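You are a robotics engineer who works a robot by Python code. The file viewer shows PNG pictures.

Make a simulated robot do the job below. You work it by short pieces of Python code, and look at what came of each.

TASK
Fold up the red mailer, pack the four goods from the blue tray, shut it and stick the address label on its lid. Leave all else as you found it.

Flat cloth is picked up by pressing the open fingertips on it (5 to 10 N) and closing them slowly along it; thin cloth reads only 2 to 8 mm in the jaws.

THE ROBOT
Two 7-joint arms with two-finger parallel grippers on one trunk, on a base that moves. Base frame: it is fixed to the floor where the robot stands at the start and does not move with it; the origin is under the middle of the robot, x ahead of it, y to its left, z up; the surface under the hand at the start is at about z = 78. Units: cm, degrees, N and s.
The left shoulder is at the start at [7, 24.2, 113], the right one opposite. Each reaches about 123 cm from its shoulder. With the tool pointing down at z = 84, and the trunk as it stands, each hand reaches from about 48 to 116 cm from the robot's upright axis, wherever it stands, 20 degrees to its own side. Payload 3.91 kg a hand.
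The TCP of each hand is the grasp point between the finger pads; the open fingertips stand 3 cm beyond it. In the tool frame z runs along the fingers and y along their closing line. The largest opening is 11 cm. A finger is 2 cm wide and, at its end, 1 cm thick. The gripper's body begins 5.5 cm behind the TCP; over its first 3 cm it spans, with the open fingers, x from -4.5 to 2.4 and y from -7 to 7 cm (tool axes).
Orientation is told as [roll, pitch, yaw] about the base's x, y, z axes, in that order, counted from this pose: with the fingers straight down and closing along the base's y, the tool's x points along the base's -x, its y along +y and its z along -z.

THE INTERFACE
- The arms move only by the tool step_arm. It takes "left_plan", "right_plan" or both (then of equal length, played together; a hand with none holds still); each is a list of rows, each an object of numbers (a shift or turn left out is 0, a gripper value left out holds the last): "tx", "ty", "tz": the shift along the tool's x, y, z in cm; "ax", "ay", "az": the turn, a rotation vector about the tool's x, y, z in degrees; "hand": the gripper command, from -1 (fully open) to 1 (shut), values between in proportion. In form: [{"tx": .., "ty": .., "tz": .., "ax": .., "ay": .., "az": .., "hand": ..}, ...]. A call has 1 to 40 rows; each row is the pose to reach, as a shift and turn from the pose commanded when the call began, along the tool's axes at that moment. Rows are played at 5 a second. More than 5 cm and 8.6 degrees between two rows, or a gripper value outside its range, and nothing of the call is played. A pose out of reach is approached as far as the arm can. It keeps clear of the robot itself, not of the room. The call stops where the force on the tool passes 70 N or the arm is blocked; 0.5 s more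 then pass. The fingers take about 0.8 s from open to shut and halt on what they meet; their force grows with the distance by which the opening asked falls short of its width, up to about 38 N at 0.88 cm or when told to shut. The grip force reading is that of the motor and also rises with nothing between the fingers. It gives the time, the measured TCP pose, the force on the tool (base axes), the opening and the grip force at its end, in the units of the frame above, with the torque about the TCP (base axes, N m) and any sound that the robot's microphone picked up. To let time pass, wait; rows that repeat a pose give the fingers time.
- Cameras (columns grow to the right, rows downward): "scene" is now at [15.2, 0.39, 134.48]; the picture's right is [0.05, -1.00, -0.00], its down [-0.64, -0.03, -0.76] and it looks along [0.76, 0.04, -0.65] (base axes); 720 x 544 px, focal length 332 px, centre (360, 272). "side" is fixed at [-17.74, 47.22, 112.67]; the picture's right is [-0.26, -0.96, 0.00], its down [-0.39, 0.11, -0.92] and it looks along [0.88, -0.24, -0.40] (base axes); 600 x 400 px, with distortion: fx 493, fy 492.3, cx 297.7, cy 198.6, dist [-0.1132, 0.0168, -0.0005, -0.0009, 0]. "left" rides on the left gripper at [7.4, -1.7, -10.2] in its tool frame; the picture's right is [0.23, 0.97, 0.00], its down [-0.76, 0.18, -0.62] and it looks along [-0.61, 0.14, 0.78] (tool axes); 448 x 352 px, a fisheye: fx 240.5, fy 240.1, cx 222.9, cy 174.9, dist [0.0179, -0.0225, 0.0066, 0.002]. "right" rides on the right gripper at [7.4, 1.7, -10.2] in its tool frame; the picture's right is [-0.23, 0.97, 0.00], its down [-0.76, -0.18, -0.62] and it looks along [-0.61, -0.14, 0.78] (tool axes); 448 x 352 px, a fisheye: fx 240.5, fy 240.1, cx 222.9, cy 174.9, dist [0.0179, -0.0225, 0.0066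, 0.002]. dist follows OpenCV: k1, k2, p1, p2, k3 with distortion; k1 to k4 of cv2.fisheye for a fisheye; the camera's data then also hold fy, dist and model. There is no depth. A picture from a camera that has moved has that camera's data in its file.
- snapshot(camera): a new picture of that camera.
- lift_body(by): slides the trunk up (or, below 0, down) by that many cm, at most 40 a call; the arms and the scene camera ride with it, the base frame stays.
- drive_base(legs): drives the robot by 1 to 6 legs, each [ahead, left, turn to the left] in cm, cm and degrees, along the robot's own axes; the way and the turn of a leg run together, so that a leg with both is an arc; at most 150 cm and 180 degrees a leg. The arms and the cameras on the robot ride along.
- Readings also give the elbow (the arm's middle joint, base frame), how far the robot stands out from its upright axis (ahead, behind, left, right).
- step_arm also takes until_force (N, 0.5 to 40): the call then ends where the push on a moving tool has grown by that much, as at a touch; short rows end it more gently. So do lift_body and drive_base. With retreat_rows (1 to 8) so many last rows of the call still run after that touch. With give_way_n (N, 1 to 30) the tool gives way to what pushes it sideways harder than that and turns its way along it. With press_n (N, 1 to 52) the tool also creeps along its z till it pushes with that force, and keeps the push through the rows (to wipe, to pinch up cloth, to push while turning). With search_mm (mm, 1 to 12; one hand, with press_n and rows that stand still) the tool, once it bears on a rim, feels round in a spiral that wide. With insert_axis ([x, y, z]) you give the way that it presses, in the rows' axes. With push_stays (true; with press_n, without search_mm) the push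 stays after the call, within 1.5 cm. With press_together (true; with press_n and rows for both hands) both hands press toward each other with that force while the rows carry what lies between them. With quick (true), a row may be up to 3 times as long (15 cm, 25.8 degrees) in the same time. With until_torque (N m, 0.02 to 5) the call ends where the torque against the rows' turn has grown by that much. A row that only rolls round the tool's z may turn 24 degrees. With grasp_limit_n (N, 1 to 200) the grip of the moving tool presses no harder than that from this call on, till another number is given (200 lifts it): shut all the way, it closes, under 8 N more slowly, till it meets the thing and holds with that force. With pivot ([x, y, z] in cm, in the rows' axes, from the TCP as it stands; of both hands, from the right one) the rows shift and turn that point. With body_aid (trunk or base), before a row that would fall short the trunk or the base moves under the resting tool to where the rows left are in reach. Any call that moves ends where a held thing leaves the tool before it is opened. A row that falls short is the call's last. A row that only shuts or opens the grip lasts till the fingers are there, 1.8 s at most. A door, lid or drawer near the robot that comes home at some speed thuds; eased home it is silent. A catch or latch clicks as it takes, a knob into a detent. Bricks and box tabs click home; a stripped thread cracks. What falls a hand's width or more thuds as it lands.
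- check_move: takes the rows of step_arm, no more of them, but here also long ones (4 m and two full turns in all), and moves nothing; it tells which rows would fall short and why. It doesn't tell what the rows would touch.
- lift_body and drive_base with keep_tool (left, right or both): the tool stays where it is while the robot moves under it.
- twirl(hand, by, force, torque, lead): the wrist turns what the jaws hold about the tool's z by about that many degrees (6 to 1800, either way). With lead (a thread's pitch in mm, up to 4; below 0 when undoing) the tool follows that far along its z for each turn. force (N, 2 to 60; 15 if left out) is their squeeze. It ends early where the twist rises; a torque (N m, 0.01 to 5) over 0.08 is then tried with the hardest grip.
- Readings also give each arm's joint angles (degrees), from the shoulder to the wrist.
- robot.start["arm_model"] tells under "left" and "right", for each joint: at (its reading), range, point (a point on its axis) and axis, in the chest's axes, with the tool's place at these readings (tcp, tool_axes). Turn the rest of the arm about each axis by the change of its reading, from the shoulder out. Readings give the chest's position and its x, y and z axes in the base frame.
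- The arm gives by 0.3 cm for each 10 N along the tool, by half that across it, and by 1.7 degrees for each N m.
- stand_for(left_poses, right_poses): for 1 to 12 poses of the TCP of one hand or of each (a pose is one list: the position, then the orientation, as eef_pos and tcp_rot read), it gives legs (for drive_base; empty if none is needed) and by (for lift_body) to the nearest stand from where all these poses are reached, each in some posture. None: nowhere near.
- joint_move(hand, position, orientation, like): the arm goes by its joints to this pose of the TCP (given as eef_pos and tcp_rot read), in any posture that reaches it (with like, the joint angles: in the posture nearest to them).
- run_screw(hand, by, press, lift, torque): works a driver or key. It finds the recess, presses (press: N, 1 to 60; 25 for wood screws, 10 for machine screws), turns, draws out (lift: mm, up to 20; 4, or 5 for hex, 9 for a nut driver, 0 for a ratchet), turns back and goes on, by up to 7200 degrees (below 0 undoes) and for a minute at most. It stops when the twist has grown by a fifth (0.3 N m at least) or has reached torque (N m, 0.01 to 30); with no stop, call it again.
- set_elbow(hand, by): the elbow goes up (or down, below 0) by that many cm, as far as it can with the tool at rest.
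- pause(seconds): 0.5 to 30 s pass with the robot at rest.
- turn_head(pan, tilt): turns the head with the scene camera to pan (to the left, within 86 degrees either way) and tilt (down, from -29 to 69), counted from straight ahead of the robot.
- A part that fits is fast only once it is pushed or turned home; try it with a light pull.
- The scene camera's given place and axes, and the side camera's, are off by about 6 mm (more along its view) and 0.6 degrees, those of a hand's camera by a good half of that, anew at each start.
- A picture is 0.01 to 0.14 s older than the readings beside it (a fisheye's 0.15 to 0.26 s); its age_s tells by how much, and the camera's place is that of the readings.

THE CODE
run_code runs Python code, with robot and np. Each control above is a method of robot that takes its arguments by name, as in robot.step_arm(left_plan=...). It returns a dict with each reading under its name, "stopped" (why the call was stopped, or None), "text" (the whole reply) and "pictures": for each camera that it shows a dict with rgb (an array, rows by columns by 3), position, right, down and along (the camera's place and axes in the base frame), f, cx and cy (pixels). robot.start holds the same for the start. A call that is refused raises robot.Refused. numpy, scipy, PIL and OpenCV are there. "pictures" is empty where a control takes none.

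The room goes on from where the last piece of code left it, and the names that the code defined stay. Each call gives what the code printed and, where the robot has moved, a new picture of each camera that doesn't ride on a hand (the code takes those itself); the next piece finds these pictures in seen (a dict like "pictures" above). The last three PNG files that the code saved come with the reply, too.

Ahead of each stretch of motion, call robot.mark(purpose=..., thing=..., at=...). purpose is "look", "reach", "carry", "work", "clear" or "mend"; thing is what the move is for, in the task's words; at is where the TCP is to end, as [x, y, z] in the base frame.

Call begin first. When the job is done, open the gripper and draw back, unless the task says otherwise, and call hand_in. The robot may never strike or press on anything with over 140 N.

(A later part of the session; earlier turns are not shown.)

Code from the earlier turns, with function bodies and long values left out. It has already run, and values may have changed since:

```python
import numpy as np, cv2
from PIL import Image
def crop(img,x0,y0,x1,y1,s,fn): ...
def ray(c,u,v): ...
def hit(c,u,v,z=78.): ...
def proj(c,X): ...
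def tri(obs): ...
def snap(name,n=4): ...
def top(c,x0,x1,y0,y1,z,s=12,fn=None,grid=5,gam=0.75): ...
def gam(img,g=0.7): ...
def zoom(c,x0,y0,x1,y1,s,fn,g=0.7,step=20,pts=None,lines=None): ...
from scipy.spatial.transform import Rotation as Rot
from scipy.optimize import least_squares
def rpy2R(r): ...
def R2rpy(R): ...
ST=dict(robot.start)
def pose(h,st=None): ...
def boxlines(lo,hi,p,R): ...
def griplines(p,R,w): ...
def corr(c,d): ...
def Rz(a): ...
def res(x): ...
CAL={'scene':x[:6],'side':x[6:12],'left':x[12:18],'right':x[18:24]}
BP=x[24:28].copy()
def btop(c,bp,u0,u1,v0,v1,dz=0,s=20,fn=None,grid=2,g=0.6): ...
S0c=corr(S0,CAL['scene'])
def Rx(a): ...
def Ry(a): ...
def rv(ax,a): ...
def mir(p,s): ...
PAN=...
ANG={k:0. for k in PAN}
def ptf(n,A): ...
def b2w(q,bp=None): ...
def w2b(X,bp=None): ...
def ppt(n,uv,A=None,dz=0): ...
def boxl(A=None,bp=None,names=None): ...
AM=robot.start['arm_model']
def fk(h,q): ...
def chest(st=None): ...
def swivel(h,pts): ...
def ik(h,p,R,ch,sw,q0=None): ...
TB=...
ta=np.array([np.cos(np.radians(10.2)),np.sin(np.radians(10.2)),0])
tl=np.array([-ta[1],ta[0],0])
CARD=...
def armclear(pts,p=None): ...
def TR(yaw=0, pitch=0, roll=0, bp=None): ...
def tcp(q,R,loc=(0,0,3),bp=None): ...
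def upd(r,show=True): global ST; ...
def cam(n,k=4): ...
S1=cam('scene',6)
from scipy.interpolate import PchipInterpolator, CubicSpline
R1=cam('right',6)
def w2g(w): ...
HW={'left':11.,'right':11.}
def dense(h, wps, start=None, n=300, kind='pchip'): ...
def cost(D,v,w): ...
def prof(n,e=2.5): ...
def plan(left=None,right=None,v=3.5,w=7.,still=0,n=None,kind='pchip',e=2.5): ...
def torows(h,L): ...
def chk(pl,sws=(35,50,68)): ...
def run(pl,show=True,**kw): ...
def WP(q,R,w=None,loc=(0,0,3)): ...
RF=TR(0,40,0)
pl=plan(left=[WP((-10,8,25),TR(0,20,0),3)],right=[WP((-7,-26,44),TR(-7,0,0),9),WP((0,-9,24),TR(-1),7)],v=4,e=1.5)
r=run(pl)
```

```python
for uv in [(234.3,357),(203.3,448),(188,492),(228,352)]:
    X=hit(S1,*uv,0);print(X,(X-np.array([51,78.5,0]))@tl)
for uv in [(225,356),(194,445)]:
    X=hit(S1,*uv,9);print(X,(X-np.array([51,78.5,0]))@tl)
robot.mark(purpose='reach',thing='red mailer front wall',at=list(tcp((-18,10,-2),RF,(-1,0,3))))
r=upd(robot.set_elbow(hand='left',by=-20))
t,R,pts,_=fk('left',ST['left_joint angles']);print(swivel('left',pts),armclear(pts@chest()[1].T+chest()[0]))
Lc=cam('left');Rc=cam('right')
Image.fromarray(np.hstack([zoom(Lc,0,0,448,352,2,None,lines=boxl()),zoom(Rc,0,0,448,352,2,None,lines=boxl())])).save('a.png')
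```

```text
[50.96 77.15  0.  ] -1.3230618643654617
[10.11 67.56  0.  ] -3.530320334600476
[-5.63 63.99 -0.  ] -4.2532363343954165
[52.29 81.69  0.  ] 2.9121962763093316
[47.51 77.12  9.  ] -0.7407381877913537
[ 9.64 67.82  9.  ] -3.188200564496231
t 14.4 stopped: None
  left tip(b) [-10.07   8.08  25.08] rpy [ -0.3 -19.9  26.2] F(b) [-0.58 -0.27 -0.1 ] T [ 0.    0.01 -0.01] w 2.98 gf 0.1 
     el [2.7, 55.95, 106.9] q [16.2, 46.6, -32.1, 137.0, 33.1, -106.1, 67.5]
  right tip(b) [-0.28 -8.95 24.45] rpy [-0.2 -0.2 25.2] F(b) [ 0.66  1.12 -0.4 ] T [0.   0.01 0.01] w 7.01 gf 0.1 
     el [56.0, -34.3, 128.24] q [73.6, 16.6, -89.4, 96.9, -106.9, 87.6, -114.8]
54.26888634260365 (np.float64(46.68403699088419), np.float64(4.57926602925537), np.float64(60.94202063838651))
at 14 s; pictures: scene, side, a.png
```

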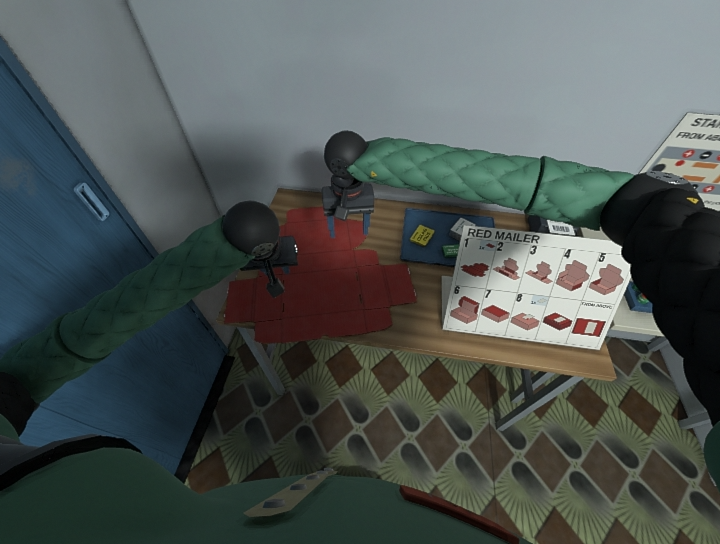

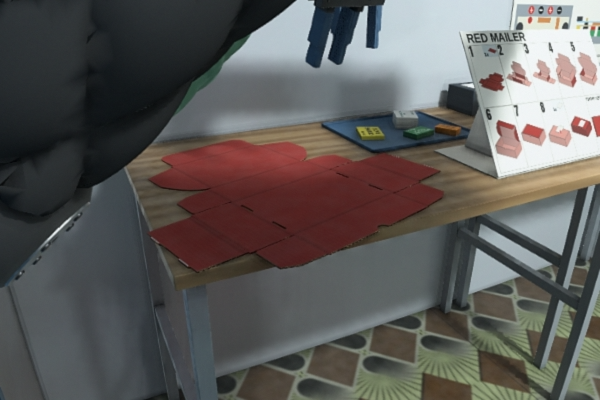

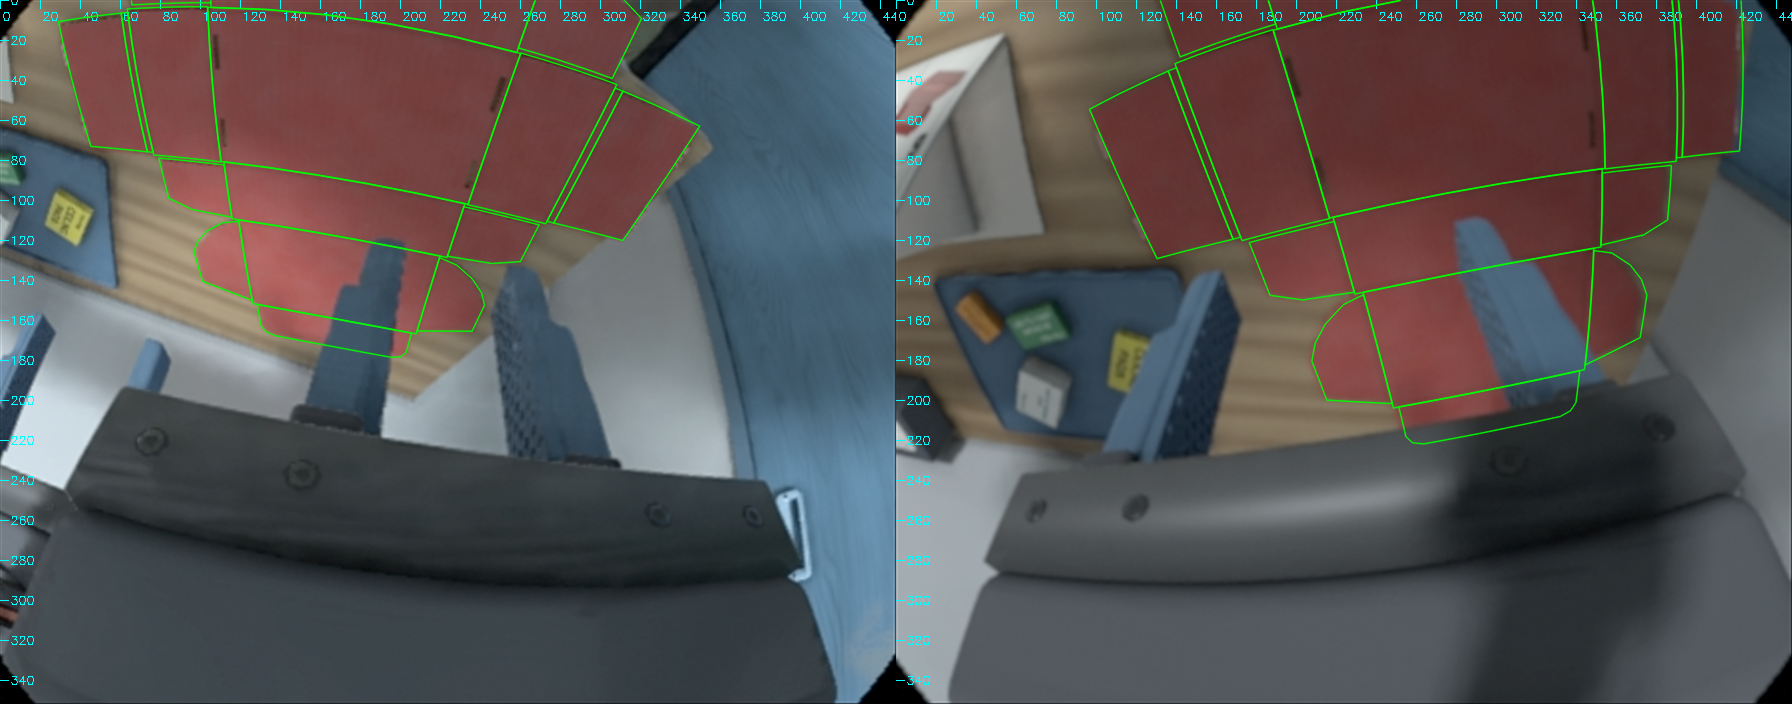

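```python
S2=cam('scene');D2=cam('side')
Image.fromarray(np.hstack([zoom(S2,50,160,130,240,8,None,step=10),zoom(Lc,360,225,440,305,8,None,step=10)])).save('a.png')
print(tri([(S2,90,201),(Lc,395,268)]))
zoom(S1,140,300,300,544,5,'b.png',0.5,10)
print(ST['stands out'])
```

```text
(array([ 47.46,  82.08, 104.77]), [array([ 0.6, -0.9]), array([ 0.9, -0.7])])
[75.5, 27.0, 71.9, 42.7]
at 14 s; pictures: a.png, b.png
```

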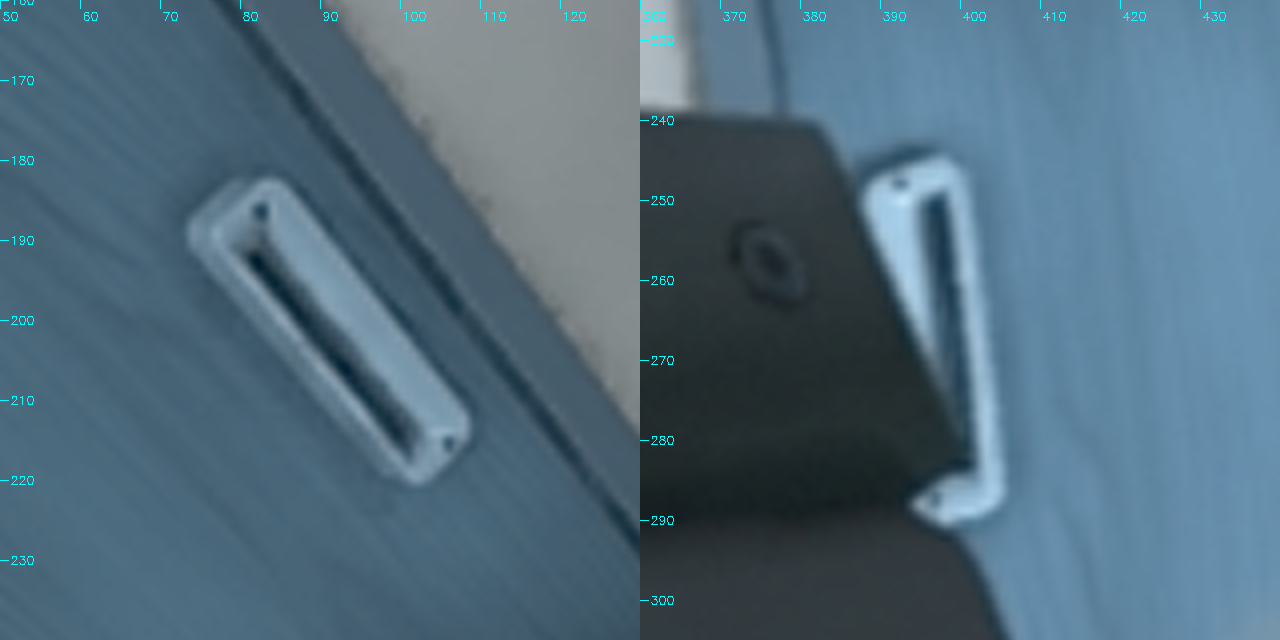

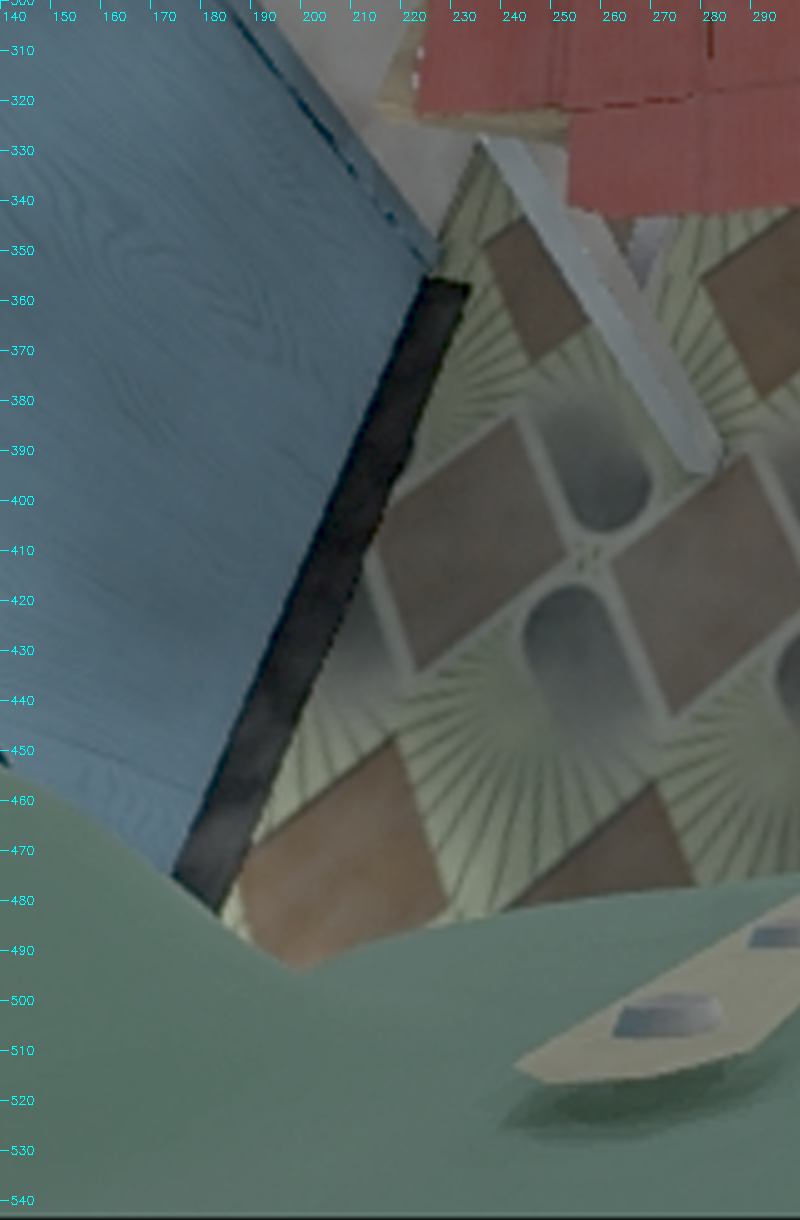

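```python
wn=np.array([-np.sin(np.radians(12.5)),np.cos(np.radians(12.5)),0]);W0=np.array([47.5,82.3,0])
def armclear(pts,p=None):
    segs=[(pts[1],pts[3],9.5,10),(pts[3],pts[5],7.5,5.5)]
    if p is not None: segs.append((pts[5],pts[5]+(p-pts[5])*0.6,6.5,7))
    dc=dw=db=1e9
    for a,b,r0,r1 in segs:
        for t in np.linspace(0,1,15):
            X=a+(b-a)*t;r=r0+(r1-r0)*t
            dc=min(dc,np.linalg.norm(CARD-X,axis=1).min()-r)
            dw=min(dw,(W0-X)@wn-r);db=min(db,(TB['BL']-X)@ta+1-r)
    return dc,dw,db
def simarm(h,q,L,ch,k=0.0,qref=None):
    q=np.array(q,float);cp,cR=ch;rg=np.array(AM[h]['range']);out=[]
    qref=rg.mean(1) if qref is None else qref
    for p,R,w in L:
        pc=cR.T@(p-cp);Rc=cR.T@R
        for it in range(4):
            t,Rr,pts,axs=fk(h,q)
            J=np.vstack([np.cross(axs,t-pts).T/100,axs.T]);e=np.r_[(pc-t)/100,Rot.from_matrix(Rc@Rr.T).as_rotvec()]
            Jp=np.linalg.pinv(J);dq=np.degrees(Jp@e)
            if it==0: dq+=k*(np.eye(7)-Jp@J)@(qref-q)
            q=q+dq
        out.append((q.copy(),fk(h,q)[2]@cR.T+cp))
    return out
qL=[70.9,47.3,-52.9,109.7,84.4,-115.4,56.9];qR=[75.2,58.3,-52.9,117.2,-86.0,115.0,-122.8]
for k in (0,0.02,0.1):
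    for h,q in(('left',qL),('right',qR)):
        o=simarm(h,q,pl[h],chest(),k);print(k,h,np.round(o[-1][0]),swivel(h,fk(h,o[-1][0])[2]))
def chk(pl,k=0.02):
    r=robot.check_move(**{h+'_plan':torows(h,L) for h,L in pl.items()});print({h:len(L) for h,L in pl.items()},r['text'])
    for h,L in pl.items():
        o=simarm(h,ST[h+'_joint angles'],L,chest(),k)
        m=np.min([armclear(x[1],l[0]) for x,l in zip(o,L)],0)
        print('  ',h,'clear card/leftwall/backwall',m,'q',np.round(o[-1][0]),'max|j6|',max(abs(x[0][5]) for x in o).round(),'sw',swivel(h,fk(h,o[-1][0])[2]).round())
pl2=plan(left=[WP((-17,10,8),TR(0,36,0),0,(-1,0,3)),WP((-18,10,-1.7),RF,0,(-1,0,3))],right=[WP((1,-6.3,12),TR(),7),WP((1,-6,1.2),TR(),7)],v=3.5)
chk(pl2)
```

```text
0 left [ 43.  60. -65. 136.  43. -93.  85.] 77.19970497215914
0 right [  63.   15.  -77.   95. -115.   97. -120.] 68.30197872832954
0.02 left [ 38.  58. -59. 136.  42. -95.  83.] 73.87406272356814
0.02 right [  69.   16.  -84.   95. -110.   91. -118.] 75.5851989478348
0.1 left [  27.   54.  -46.  136.   38. -100.   76.] 65.22317353490774
0.1 right [  78.   16.  -96.   95. -102.   82. -115.] 88.82601868908232
{'left': 12, 'right': 12} every row is in reach
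   left clear card/leftwall/backwall [37.31  3.6  55.3 ] q [ -9.  44. -44. 122. -17. -72.  78.] max|j6| 105.0 sw 53.0
   right clear card/leftwall/backwall [ 9.98 57.4  36.75] q [  65.    8. -102.   77. -112.   70. -121.] max|j6| 87.0 sw 87.0
at 14 s; pictures: scene, side
```

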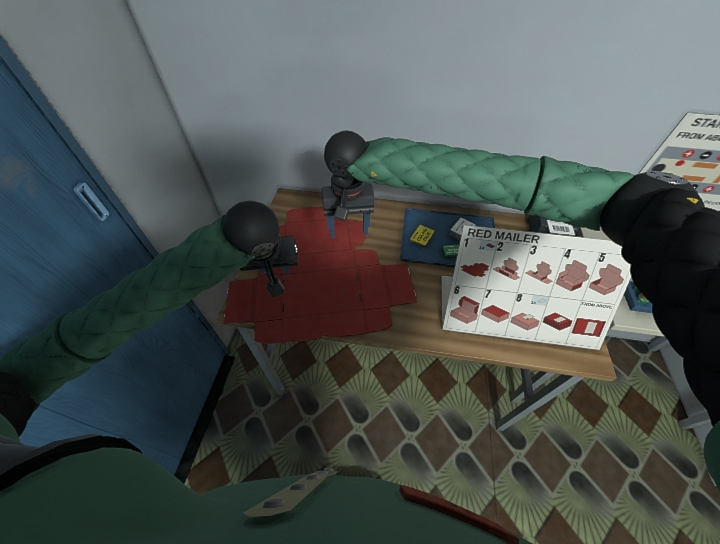

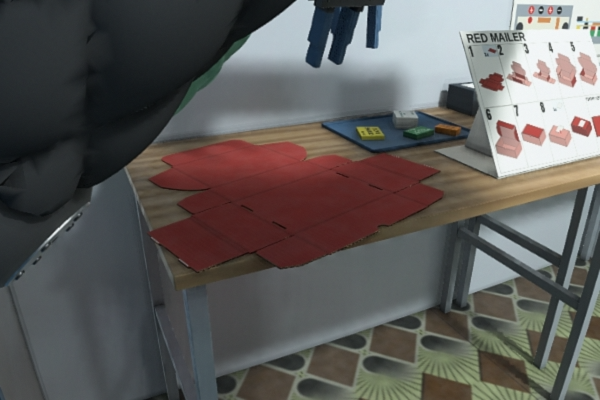

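```python
robot.mark(purpose='reach',thing='red mailer',at=list(tcp((1,-6,0),TR())))
r=run(pl2)
r=run(plan(right=[WP((1,-6,-0.8),TR())],v=0.4,e=1),until_force=10)
print(ST['right_eef_pos'])
```

```text
t 17.3 stopped: None
  left tip(b) [-18.64  10.    -2.46] rpy [  0.2 -40.1  26.5] F(b) [ 0.41 -0.53 -0.9 ] T [0.01 0.02 0.  ] w 0.01 gf 29.4 
     el [-13.38, 52.24, 102.98] q [-7.3, 45.6, -47.2, 122.5, -17.4, -72.6, 81.5]
  right tip(b) [ 1.02 -5.88  1.21] rpy [ 0.2  0.1 26.3] F(b) [-1.21  0.26  0.9 ] T [-0.01 -0.   -0.04] w 7.01 gf 0.0 
     el [51.34, -28.02, 117.41] q [62.1, 9.0, -97.4, 78.0, -115.7, 73.4, -121.9]
  >> left joints allow a turn about the tool's z of: [310.0, -150.0]
  >> right joints allow a turn about the tool's z of: [320.0, -50.0]
   left swivel 56 clear [37.43  5.88 66.97] chest z 143.09
   right swivel 82 clear [10.42 57.23 37.07] chest z 143.09
t 19.1 stopped: stopped in row 6 (right hand): the force on the tool changed by as much as was asked; the commanded pose now lies on the row's line, as far along as the tool got
  left tip(b) [-18.6    9.99  -2.45] rpy [  0.2 -40.1  26.5] F(b) [-0.18  0.09  0.5 ] T [ 0.04  0.   -0.04] w 0.01 gf 28.2 
     el [-13.3, 52.2, 103.26] q [-7.2, 45.6, -47.2, 122.5, -17.3, -72.6, 81.5]
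  right tip(b) [ 1.14 -5.93  0.16] rpy [ 0.   0.1 26.3] F(b) [-0.58 -0.72  2.6 ] T [-0.07  0.01  0.03] w 7.01 gf 0.3 
     el [51.21, -27.77, 117.35] q [61.6, 8.7, -97.9, 77.1, -115.9, 72.8, -122.1]
  >> right joints allow a turn about the tool's z of: [320.0, -50.0]
  >> stopped in row 6 (right hand): the force on the tool changed by as much as was asked; the commanded pose now lies on the row's line, as far along as the tool got
   right swivel 82 clear [10.28 57.24 37.05] chest z 143.08
[60.04, 19.22, 81.34]
at 19 s; pictures: scene, side
```

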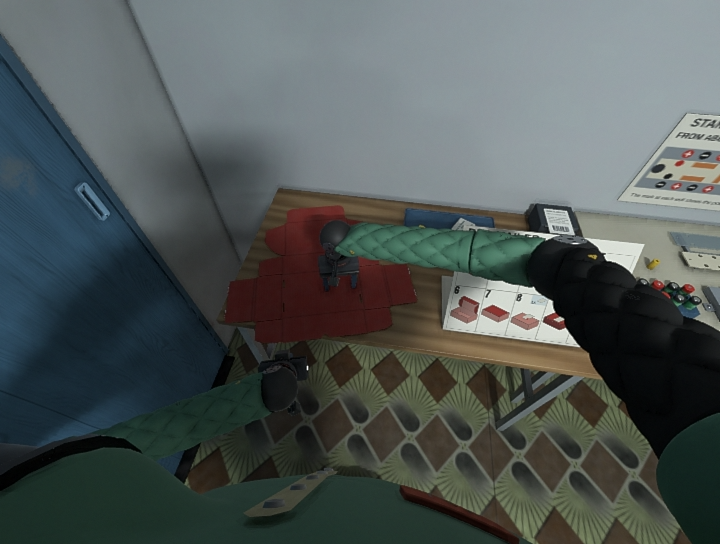

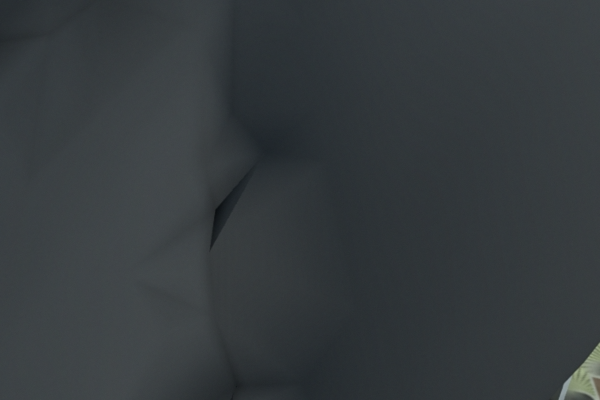

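```python
BP[3]=78.25
robot.mark(purpose='work',thing='red mailer front wall',at=list(tcp((-5,10,5.3),RF,(-1,0,3))))
r=upd(robot.step_arm(right_plan=[{},{},{}],press_n=15,push_stays=True))
def fw(th,r): return (-7.9-r*np.cos(np.radians(th)),10,r*np.sin(np.radians(th)))
wps=[WP((-15.3,10,-1.7),RF,0,(-1,0,3))]+[WP(fw(th,rr),RF,0,(-1,0,3)) for th,rr in[(-8,6.4),(10,6.3),(30,6.2),(50,6.1),(70,6),(90,6),(105,6),(120,6)]]
pl=plan(left=wps,v=1.2,still=4)
r=run(pl)
def view(A=None,fn='a.png',ov=True,sc=(210,180,430,370)):
    global Sc,Lc,Rc,Dc
    Sc=cam('scene');Lc=cam('left');Rc=cam('right');Dc=cam('side')
    ln=boxl(A) if ov else None
    a=np.hstack([zoom(Lc,0,0,448,260,1.9,None,0.6,lines=ln,step=40),zoom(Rc,0,0,448,260,1.9,None,0.6,lines=ln,step=40)])
    s1=zoom(Sc,*sc,850/(sc[2]-sc[0]),None,0.6,lines=ln);s2=zoom(Dc,120,20,460,310,2.5,None,0.7,lines=ln)
    H=max(s1.shape[0],s2.shape[0]);b=np.zeros((H,a.shape[1],3),np.uint8);b[:s1.shape[0],:s1.shape[1]]=s1;b[:s2.shape[0],851:851+s2.shape[1]]=s2
    Image.fromarray(np.vstack([a,b])).save(fn)
ANG['F']=120;view()
```

```text
t 19.9 stopped: None
  left tip(b) [-18.67   9.99  -2.49] rpy [  0.3 -40.1  26.5] F(b) [ 0.32 -0.71 -1.  ] T [-0.01 -0.    0.03] w 0.01 gf 29.0 
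     el [-13.3, 52.2, 103.26] q [-7.2, 45.6, -47.2, 122.3, -17.2, -72.5, 81.4]
  right tip(b) [ 1.14 -5.93  0.08] rpy [ 0.   0.1 26.3] F(b) [-3.26 -0.96 16.1 ] T [-0.13  0.06  0.02] w 7.01 gf 0.2 
     el [51.1, -27.67, 117.28] q [61.6, 8.6, -97.9, 76.7, -115.9, 72.7, -122.4]
  >> right joints allow a turn about the tool's z of: [320.0, -50.0]
t 24.4 stopped: None
  left tip(b) [-5.8  10.14  4.73] rpy [  0.1 -40.   25.9] F(b) [-4.02 -0.92  2.6 ] T [-0.03 -0.03 -0.01] w 0.01 gf 29.0 
     el [-5.58, 54.75, 104.95] q [3.9, 47.3, -42.5, 121.0, -2.4, -73.8, 72.9]
  right tip(b) [ 1.08 -5.72  0.04] rpy [ 0.1 -0.2 25.9] F(b) [ 4.5   2.13 14.9 ] T [-0.11 -0.11 -0.12] w 6.99 gf 0.1 
     el [51.1, -27.67, 117.28] q [61.6, 8.6, -97.9, 76.9, -116.2, 72.6, -121.9]
  >> left joints allow a turn about the tool's z of: [310.0, -150.0]
   left swivel 61 clear [37.78  5.19 54.63] chest z 143.08
at 24 s; pictures: scene, side, a.png
```

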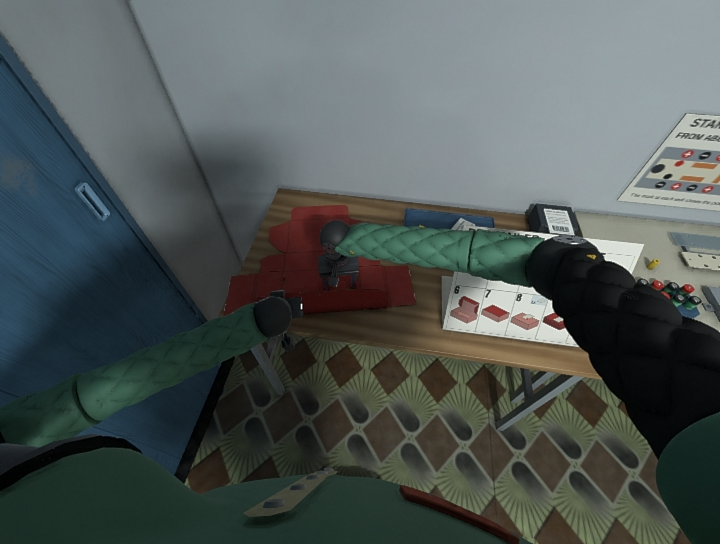

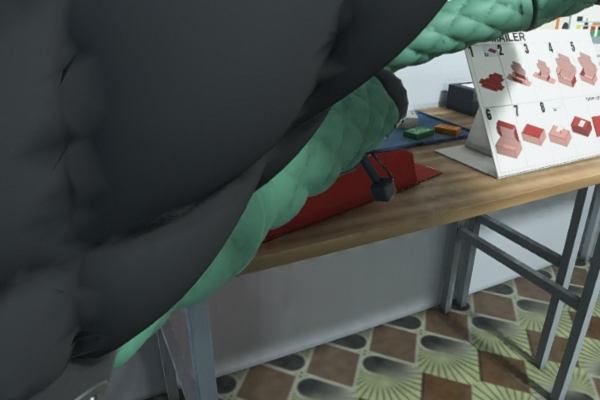

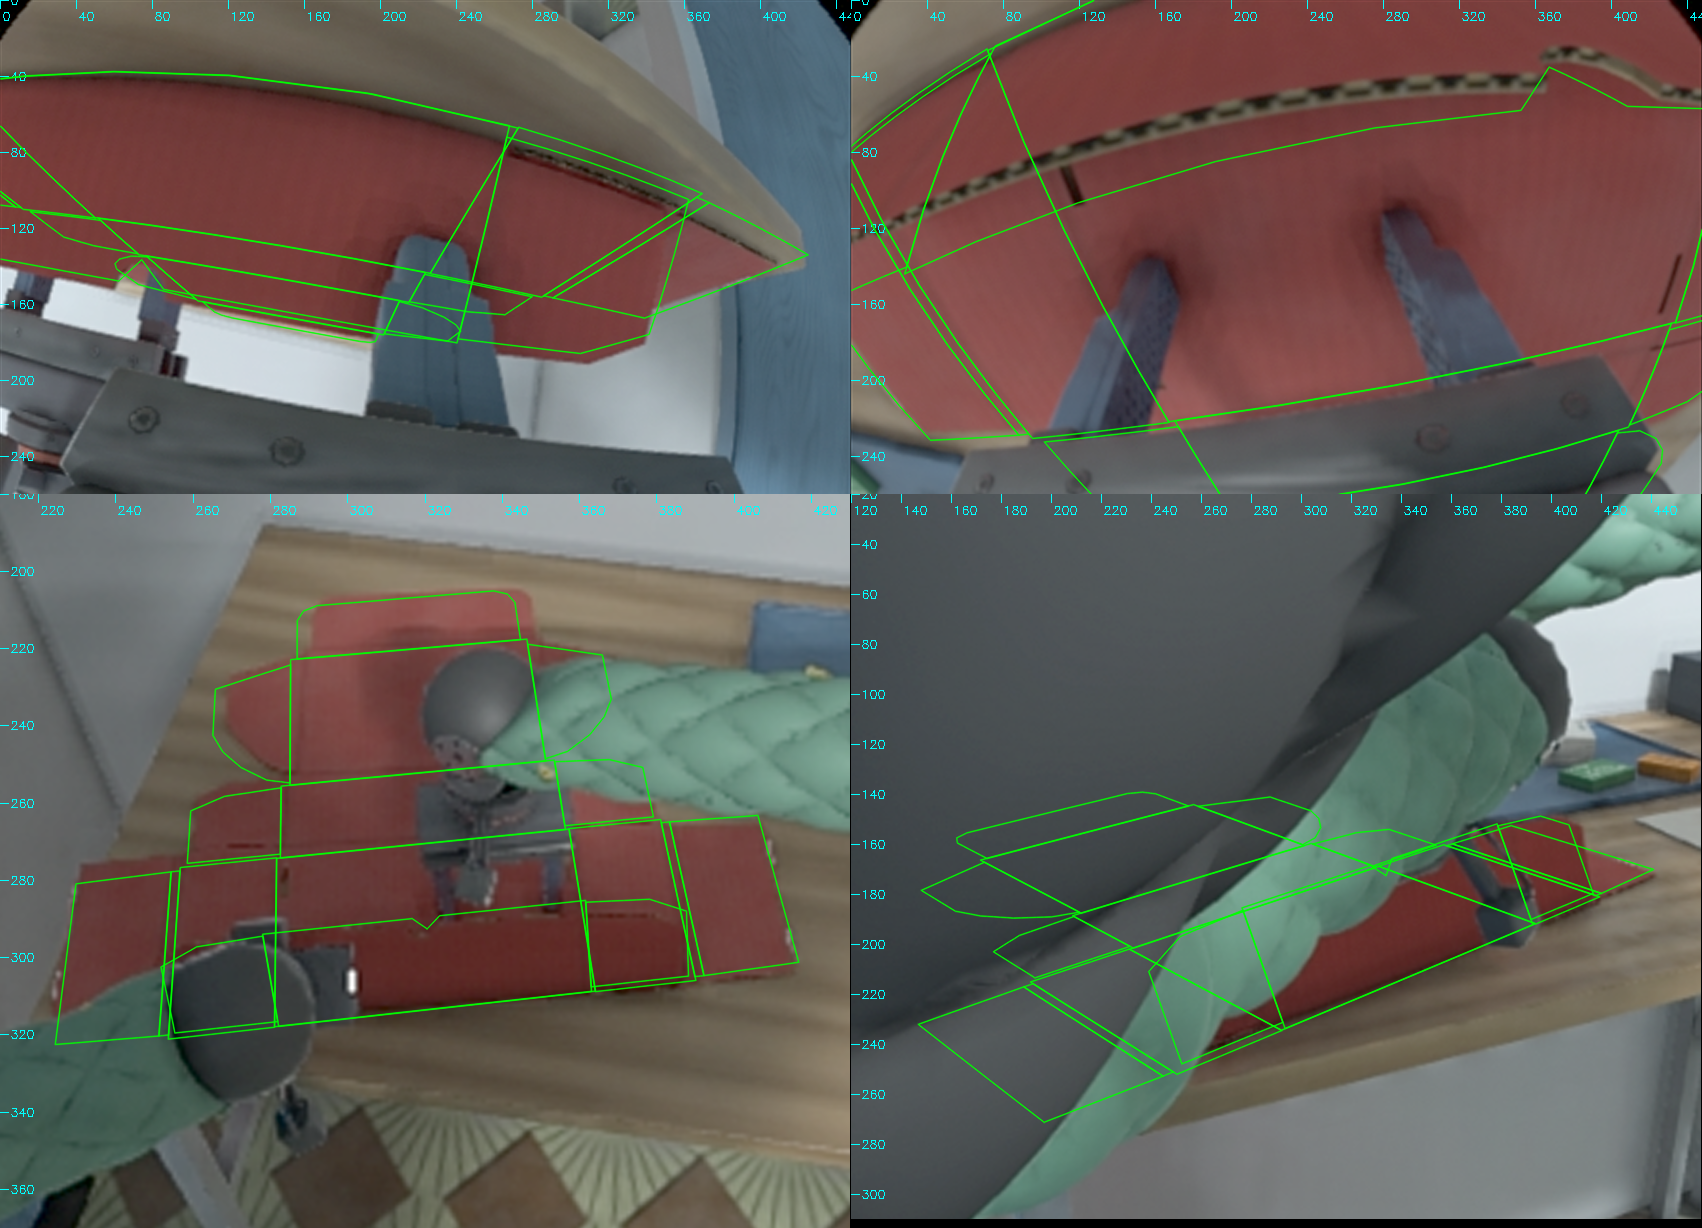

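```python
from scipy.ndimage import map_coordinates, gaussian_filter
def redness(c):
    f=gaussian_filter(c['rgb'].astype(float),(0.5,0.5,0))+3
    return (f[...,0]-f[...,1])/(f[...,0]+f[...,1]),f
def samples(step=1.0):
    out=[]
    for n,(par,h,ax,o) in PAN.items():
        o=np.array(o,float);m=len(o)
        for i in range(m):
            a,b=o[i],o[(i+1)%m];L=np.linalg.norm(b-a);k=max(1,int(L/step))
            for t in (np.arange(k)+.5)/k: out.append((n,a+(b-a)*t,(b-a)/L))
    return out
SM=samples();SMn=np.array([s[0] for s in SM]);SMp=np.array([s[1] for s in SM]);SMd=np.array([s[2] for s in SM])
def allpts(A,bp,off=0.):
    X=np.zeros((len(SM),3))
    for n in PAN:
        i=SMn==n;X[i]=b2w(ppt(n,SMp[i]+off*SMd[i],A),bp)
    return X
def mmask(c,A,bp,s=2):
    H,W=c['rgb'].shape[:2];m=np.zeros((H*s,W*s),np.uint8)
    for ln in boxl(A,bp):
        Q=np.concatenate([np.linspace(ln[i],ln[i+1],12) for i in range(len(ln)-1)])
        cv2.fillPoly(m,[np.clip(proj(c,Q)*s*8,-1e5,1e5).astype(np.int32)],1,cv2.LINE_8,3)
    return m
def fitbox(cams,free,pose_free=True,A=None,bp=None,rng=(7,5,3,2.5),man=(),verbose=True,thr=0.17,wts=None):
    A=dict(A or ANG);bp=np.array(BP if bp is None else bp,float);A0=dict(A);bp0=bp.copy()
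    RM=[redness(c) for c in cams]
    def unpack(x):
        b=bp0.copy();a=dict(A0)
        if pose_free: b[:3]=x[:3]
        for k,v in zip(free,x[3:]): a[k]=v
        return a,b
    x=np.r_[bp[:3],[A[k] for k in free]];x00=x.copy()
    for R_ in rng:
        A,bp=unpack(x);X=allpts(A,bp);X2=allpts(A,bp,0.1);M=[]
        for c,(rd,f) in zip(cams,RM):
            H,W=rd.shape;m=mmask(c,A,bp);uv=proj(c,X);t=proj(c,X2)-uv;pxcm=np.linalg.norm(t,axis=1)*10;t/=np.linalg.norm(t,axis=1)[:,None]+1e-9;nn=np.c_[t[:,1],-t[:,0]]
            Rr=R_*(2.5 if c.get('model')=='fisheye' else 1)
            ok=(uv[:,0]>8)&(uv[:,0]<W-8)&(uv[:,1]>8)&(uv[:,1]<H-8)&((X-c['position'])@c['along']>1)
            g=lambda p:m[np.clip((p[:,1]*2).round().astype(int),0,2*H-1),np.clip((p[:,0]*2).round().astype(int),0,2*W-1)]
            a,b=g(uv+2*nn),g(uv-2*nn);nn[a>b]*=-1;ok&=(a!=b)&(g(uv+5*nn)==0)
            idx=[];tg=[];ss=np.arange(-Rr-2,Rr+2.01,.25)
            for i in np.where(ok)[0]:
                p=uv[i]+ss[:,None]*nn[i];pr=map_coordinates(rd,[p[:,1],p[:,0]],order=1,mode='nearest')
                cr=[j for j in range(8,len(ss)-9) if pr[j]>=thr>pr[j+1] and pr[j-8]>thr+.03 and pr[j+8]<thr-.02]
                if not cr: continue
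                j=min(cr,key=lambda j:abs(ss[j]));q=np.clip(p[j+8].round().astype(int),0,[W-1,H-1]);col=f[q[1],q[0]]
                wood=col[0]>col[1]>col[2] and (col[0]-col[2])/(col[0]+col[2])>0.08
                light=col.min()>95 and np.ptp(col)<28
                if not(wood or light): continue
                mid=(pr[j-8]+pr[j+8])/2;k=[k for k in range(j-8,j+8) if pr[k]>=mid>pr[k+1]]
                if not k: continue
                k=k[0];idx.append(i);tg.append(p[k]+(p[k+1]-p[k])*(pr[k]-mid)/(pr[k]-pr[k+1]))
            idx=np.array(idx,int);M.append((idx,np.array(tg).reshape(-1,2),nn[idx],np.hypot(0.6,0.12*pxcm[idx])))
        def res(x):
            a,b=unpack(x);X=allpts(a,b);r=[]
            for c,(idx,tg,nn,sg) in zip(cams,M):
                if len(idx): r+=list(((proj(c,X[idx])-tg)*nn).sum(1)/sg)
            for c,n,puv,px in man: r+=list((proj(c,b2w(ppt(n,puv,a),b))[0]-px)*(1. if c.get('model')=='fisheye' else 2.))
            return np.r_[r,(x-x00)/np.r_[3,3,6,np.full(len(free),30.)]]
        s=least_squares(res,x,loss='soft_l1');x=s.x
    A,bp=unpack(x)
    if verbose:
        sd=np.sqrt(np.diag(np.linalg.pinv(s.jac.T@s.jac)))
        print('fit',bp,sd[:3],{k:(round(float(A[k]),1),round(float(e),1)) for k,e in zip(free,sd[3:])},'n',[len(m[0]) for m in M],'rms',np.sqrt(np.mean(s.fun**2)).round(2))
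    return A,bp
ANG,BP=fitbox([Sc,Dc,Lc,Rc],['F'],A={**ANG,'F':116},bp=BP+[0.3,0.1,-3,0])
view()
```

```text
fit [56.7  24.34 23.43 78.25] [0.02 0.04 0.08] {'F': (114.3, 1.0)} n [146, 58, 95, 21] rms 1.37
at 24 s; pictures: a.png
```

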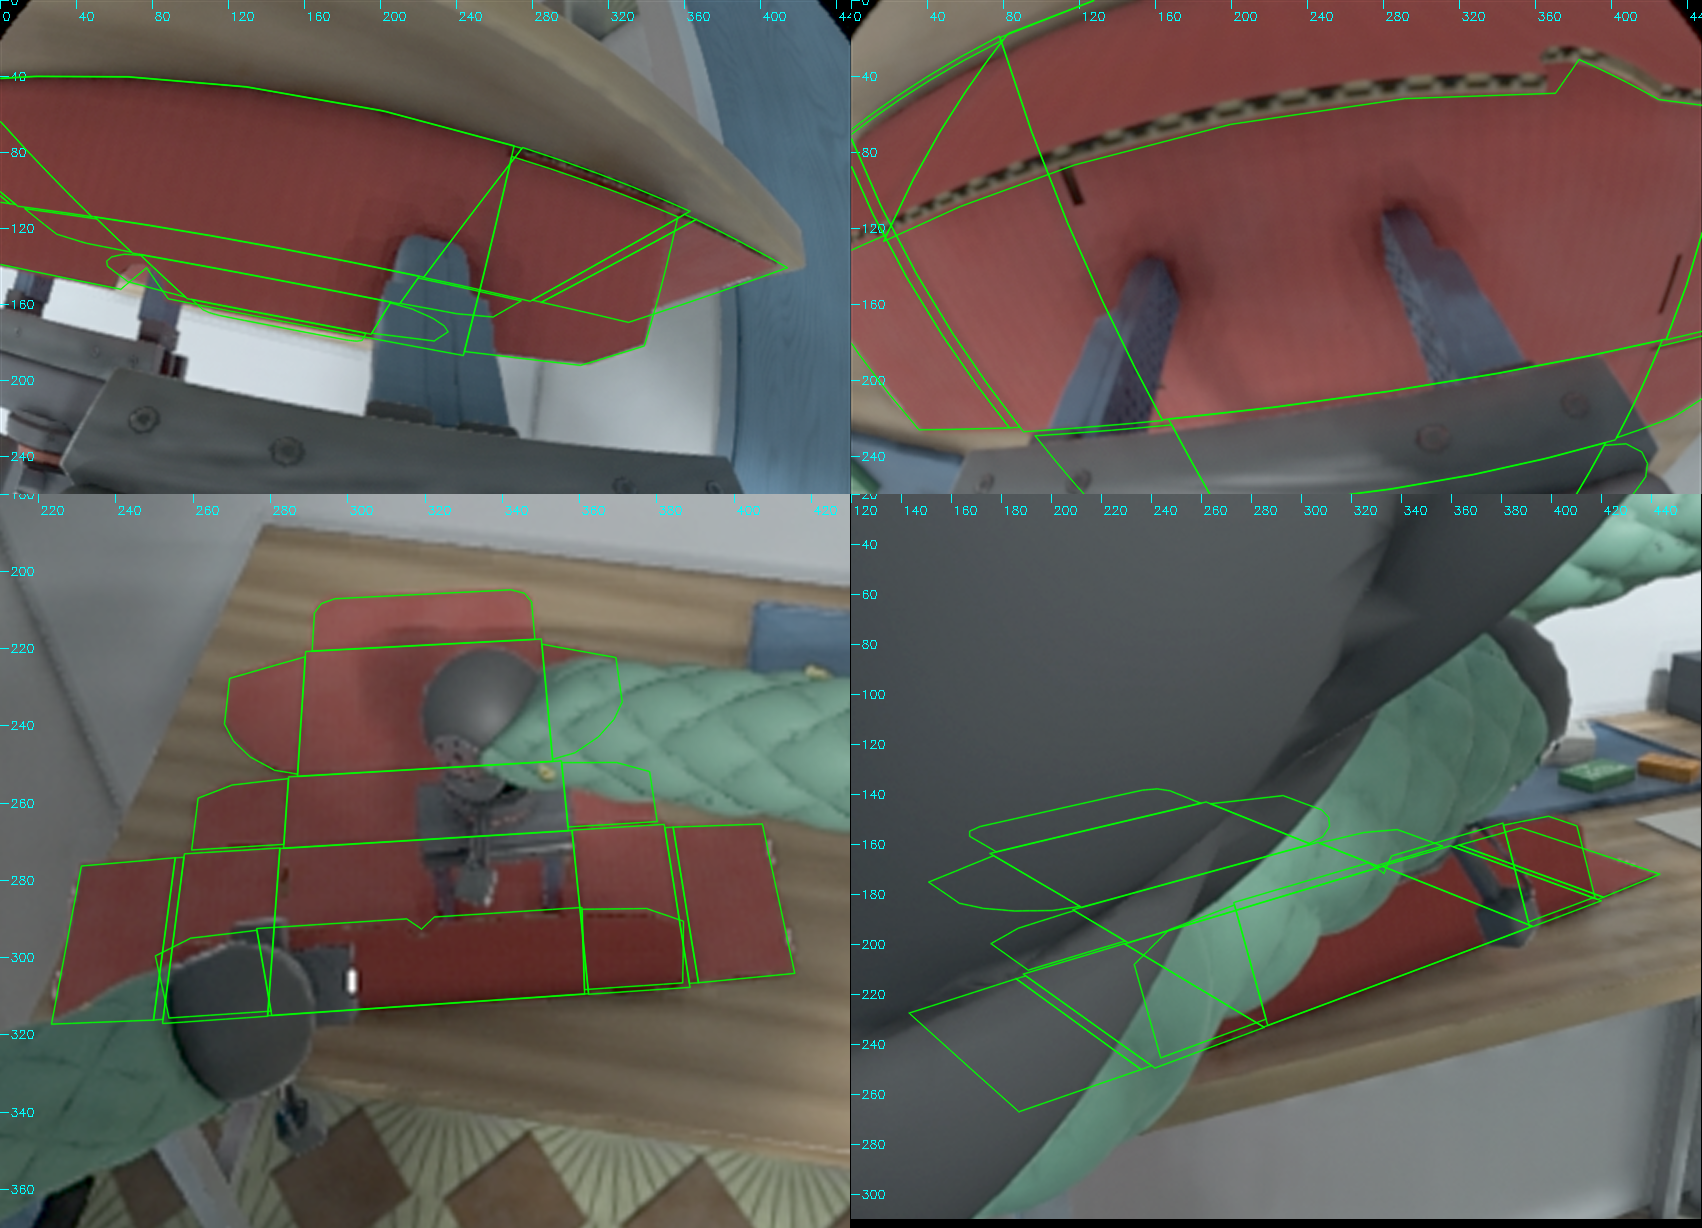

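```python
robot.mark(purpose='clear',thing='red mailer front wall',at=list(tcp(fw(58,6.5),RF,(-1,0,3))))
RF=TR(0,40,0)
pl=plan(left=[WP(fw(th,rr),RF,0,(-1,0,3)) for th,rr in[(100,6),(80,6.2),(58,6.5)]],v=1.5,still=3)
r=run(pl)
view(ov=False)
for f0 in (70,80,90): A,b=fitbox([Sc,Dc,Lc,Rc],['F'],A={**ANG,'F':f0})
```

```text
t 27.2 stopped: None
  left tip(b) [-11.85   9.97   4.79] rpy [ -0.2 -39.8  23.5] F(b) [-0.25  0.43  0.1 ] T [-0.01  0.02  0.  ] w 0.01 gf 29.2 
     el [-8.94, 55.83, 106.12] q [-0.5, 49.6, -43.4, 125.4, -5.3, -73.2, 74.4]
  right tip(b) [ 0.95 -5.83  0.04] rpy [ 0.1 -0.2 26.1] F(b) [ 3.43  1.13 15.5 ] T [-0.13 -0.07 -0.09] w 6.99 gf 0.3 
     el [51.37, -27.95, 117.07] q [61.6, 8.6, -97.9, 76.9, -116.2, 72.5, -122.0]
  >> left joints allow a turn about the tool's z of: [310.0, -160.0]
   left swivel 63 clear [38.82  3.52 59.8 ] chest z 143.13
fit [56.73 24.46 23.34 78.25] [0.03 0.04 0.08] {'F': (56.8, 0.6)} n [127, 24, 70, 16] rms 1.52
fit [56.73 24.44 23.36 78.25] [0.03 0.04 0.08] {'F': (57.6, 0.7)} n [126, 24, 64, 17] rms 1.42
fit [56.73 24.44 23.36 78.25] [0.03 0.04 0.08] {'F': (57.1, 0.7)} n [126, 25, 64, 17] rms 1.42
at 27 s; pictures: scene, side, a.png
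```

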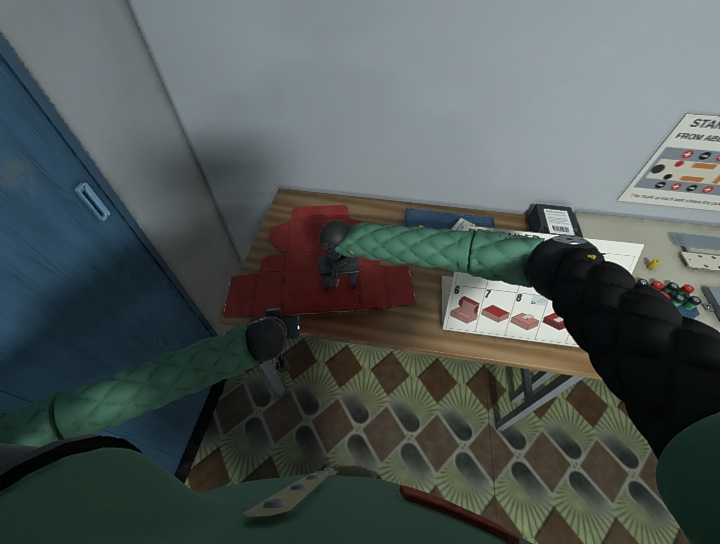

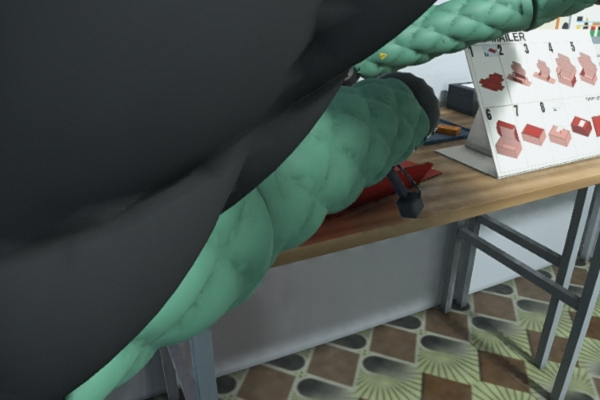

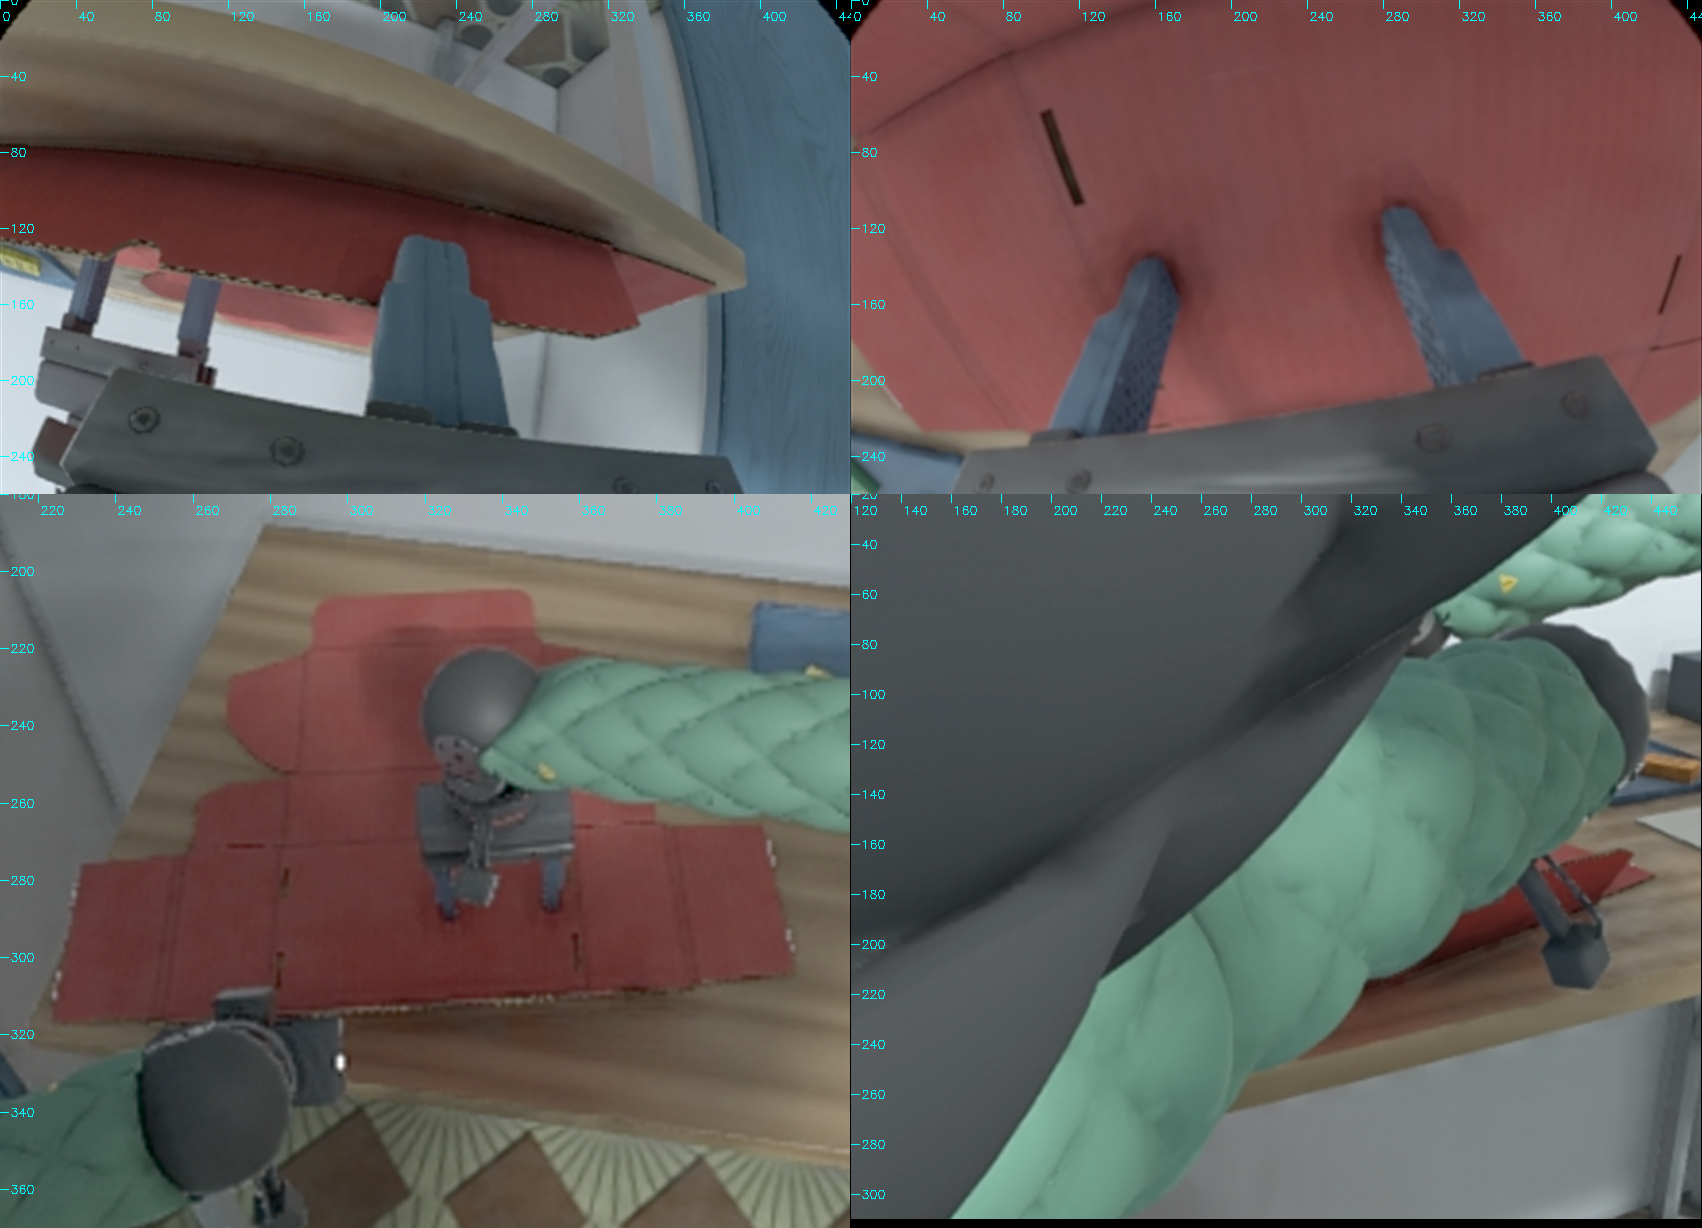

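```python
ANG,BP=A,b
r=robot.pause(seconds=1.0);print(np.array(r['left_contact_force'])@Rz(BP[2]),np.array(r['left_torque'])@Rz(BP[2]))
def fwp(th,r,v,pitch,w=0):
    # closed fingertip against the outside of the front wall at angle th, radius r
    R=TR(0,pitch,0);t=np.radians(th);n=np.array([-np.sin(t),0,-np.cos(t)])
    q=np.array([-7.9-r*np.cos(t),v,r*np.sin(t)])+0.15*n
    loc=(-1,0,3) if th<180-pitch else (1,0,3)
    if loc[0]>0: q=q-np.array([-np.cos(t),0,np.sin(t)])*2*np.cos(np.radians(th-180+pitch))
    return WP(q,R,w,loc)
robot.mark(purpose='work',thing='red mailer front wall',at=list(fwp(152,6.6,9.5,24)[0]))
upd(robot.step_arm(right_plan=[{},{}],press_n=30,push_stays=True),False)
pl=plan(left=[fwp(th,rr,9.5,pt) for th,rr,pt in[(75,6.4,38),(95,6.4,35),(115,6.4,31),(135,6.5,27),(152,6.6,24)]],v=1.3,still=5)
r=run(pl)
ANG['F']=152;view()
A,b=fitbox([Sc,Dc,Lc,Rc],['F'])
```

```text
[-0.75  0.54 -1.3 ] [-0.02  0.04  0.02]
t 32.1 stopped: None
  left tip(b) [-3.2   9.51  3.16] rpy [ -0.1 -24.4  23.3] F(b) [-7.06  1.31  7.7 ] T [-0.    0.07 -0.04] w 0.01 gf 29.6 
     el [-0.85, 55.49, 105.53] q [11.5, 46.7, -41.8, 114.3, 20.1, -76.4, 62.0]
  right tip(b) [ 0.9  -5.91  0.03] rpy [-0.1  0.  25.9] F(b) [ 0.25 -0.43 31.6 ] T [-0.2   0.03 -0.18] w 6.98 gf 0.1 
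     el [50.86, -27.11, 117.0] q [61.5, 8.3, -97.9, 76.3, -115.9, 72.5, -122.3]
  >> left joints allow a turn about the tool's z of: [290.0, -170.0]
   left swivel 62 clear [38.22  5.62 48.87] chest z 143.24
fit [56.87 24.4  23.01 78.25] [0.03 0.03 0.06] {'F': (237.0, 0.2)} n [205, 39, 93, 24] rms 1.17
at 32 s; pictures: scene, side, a.png
```

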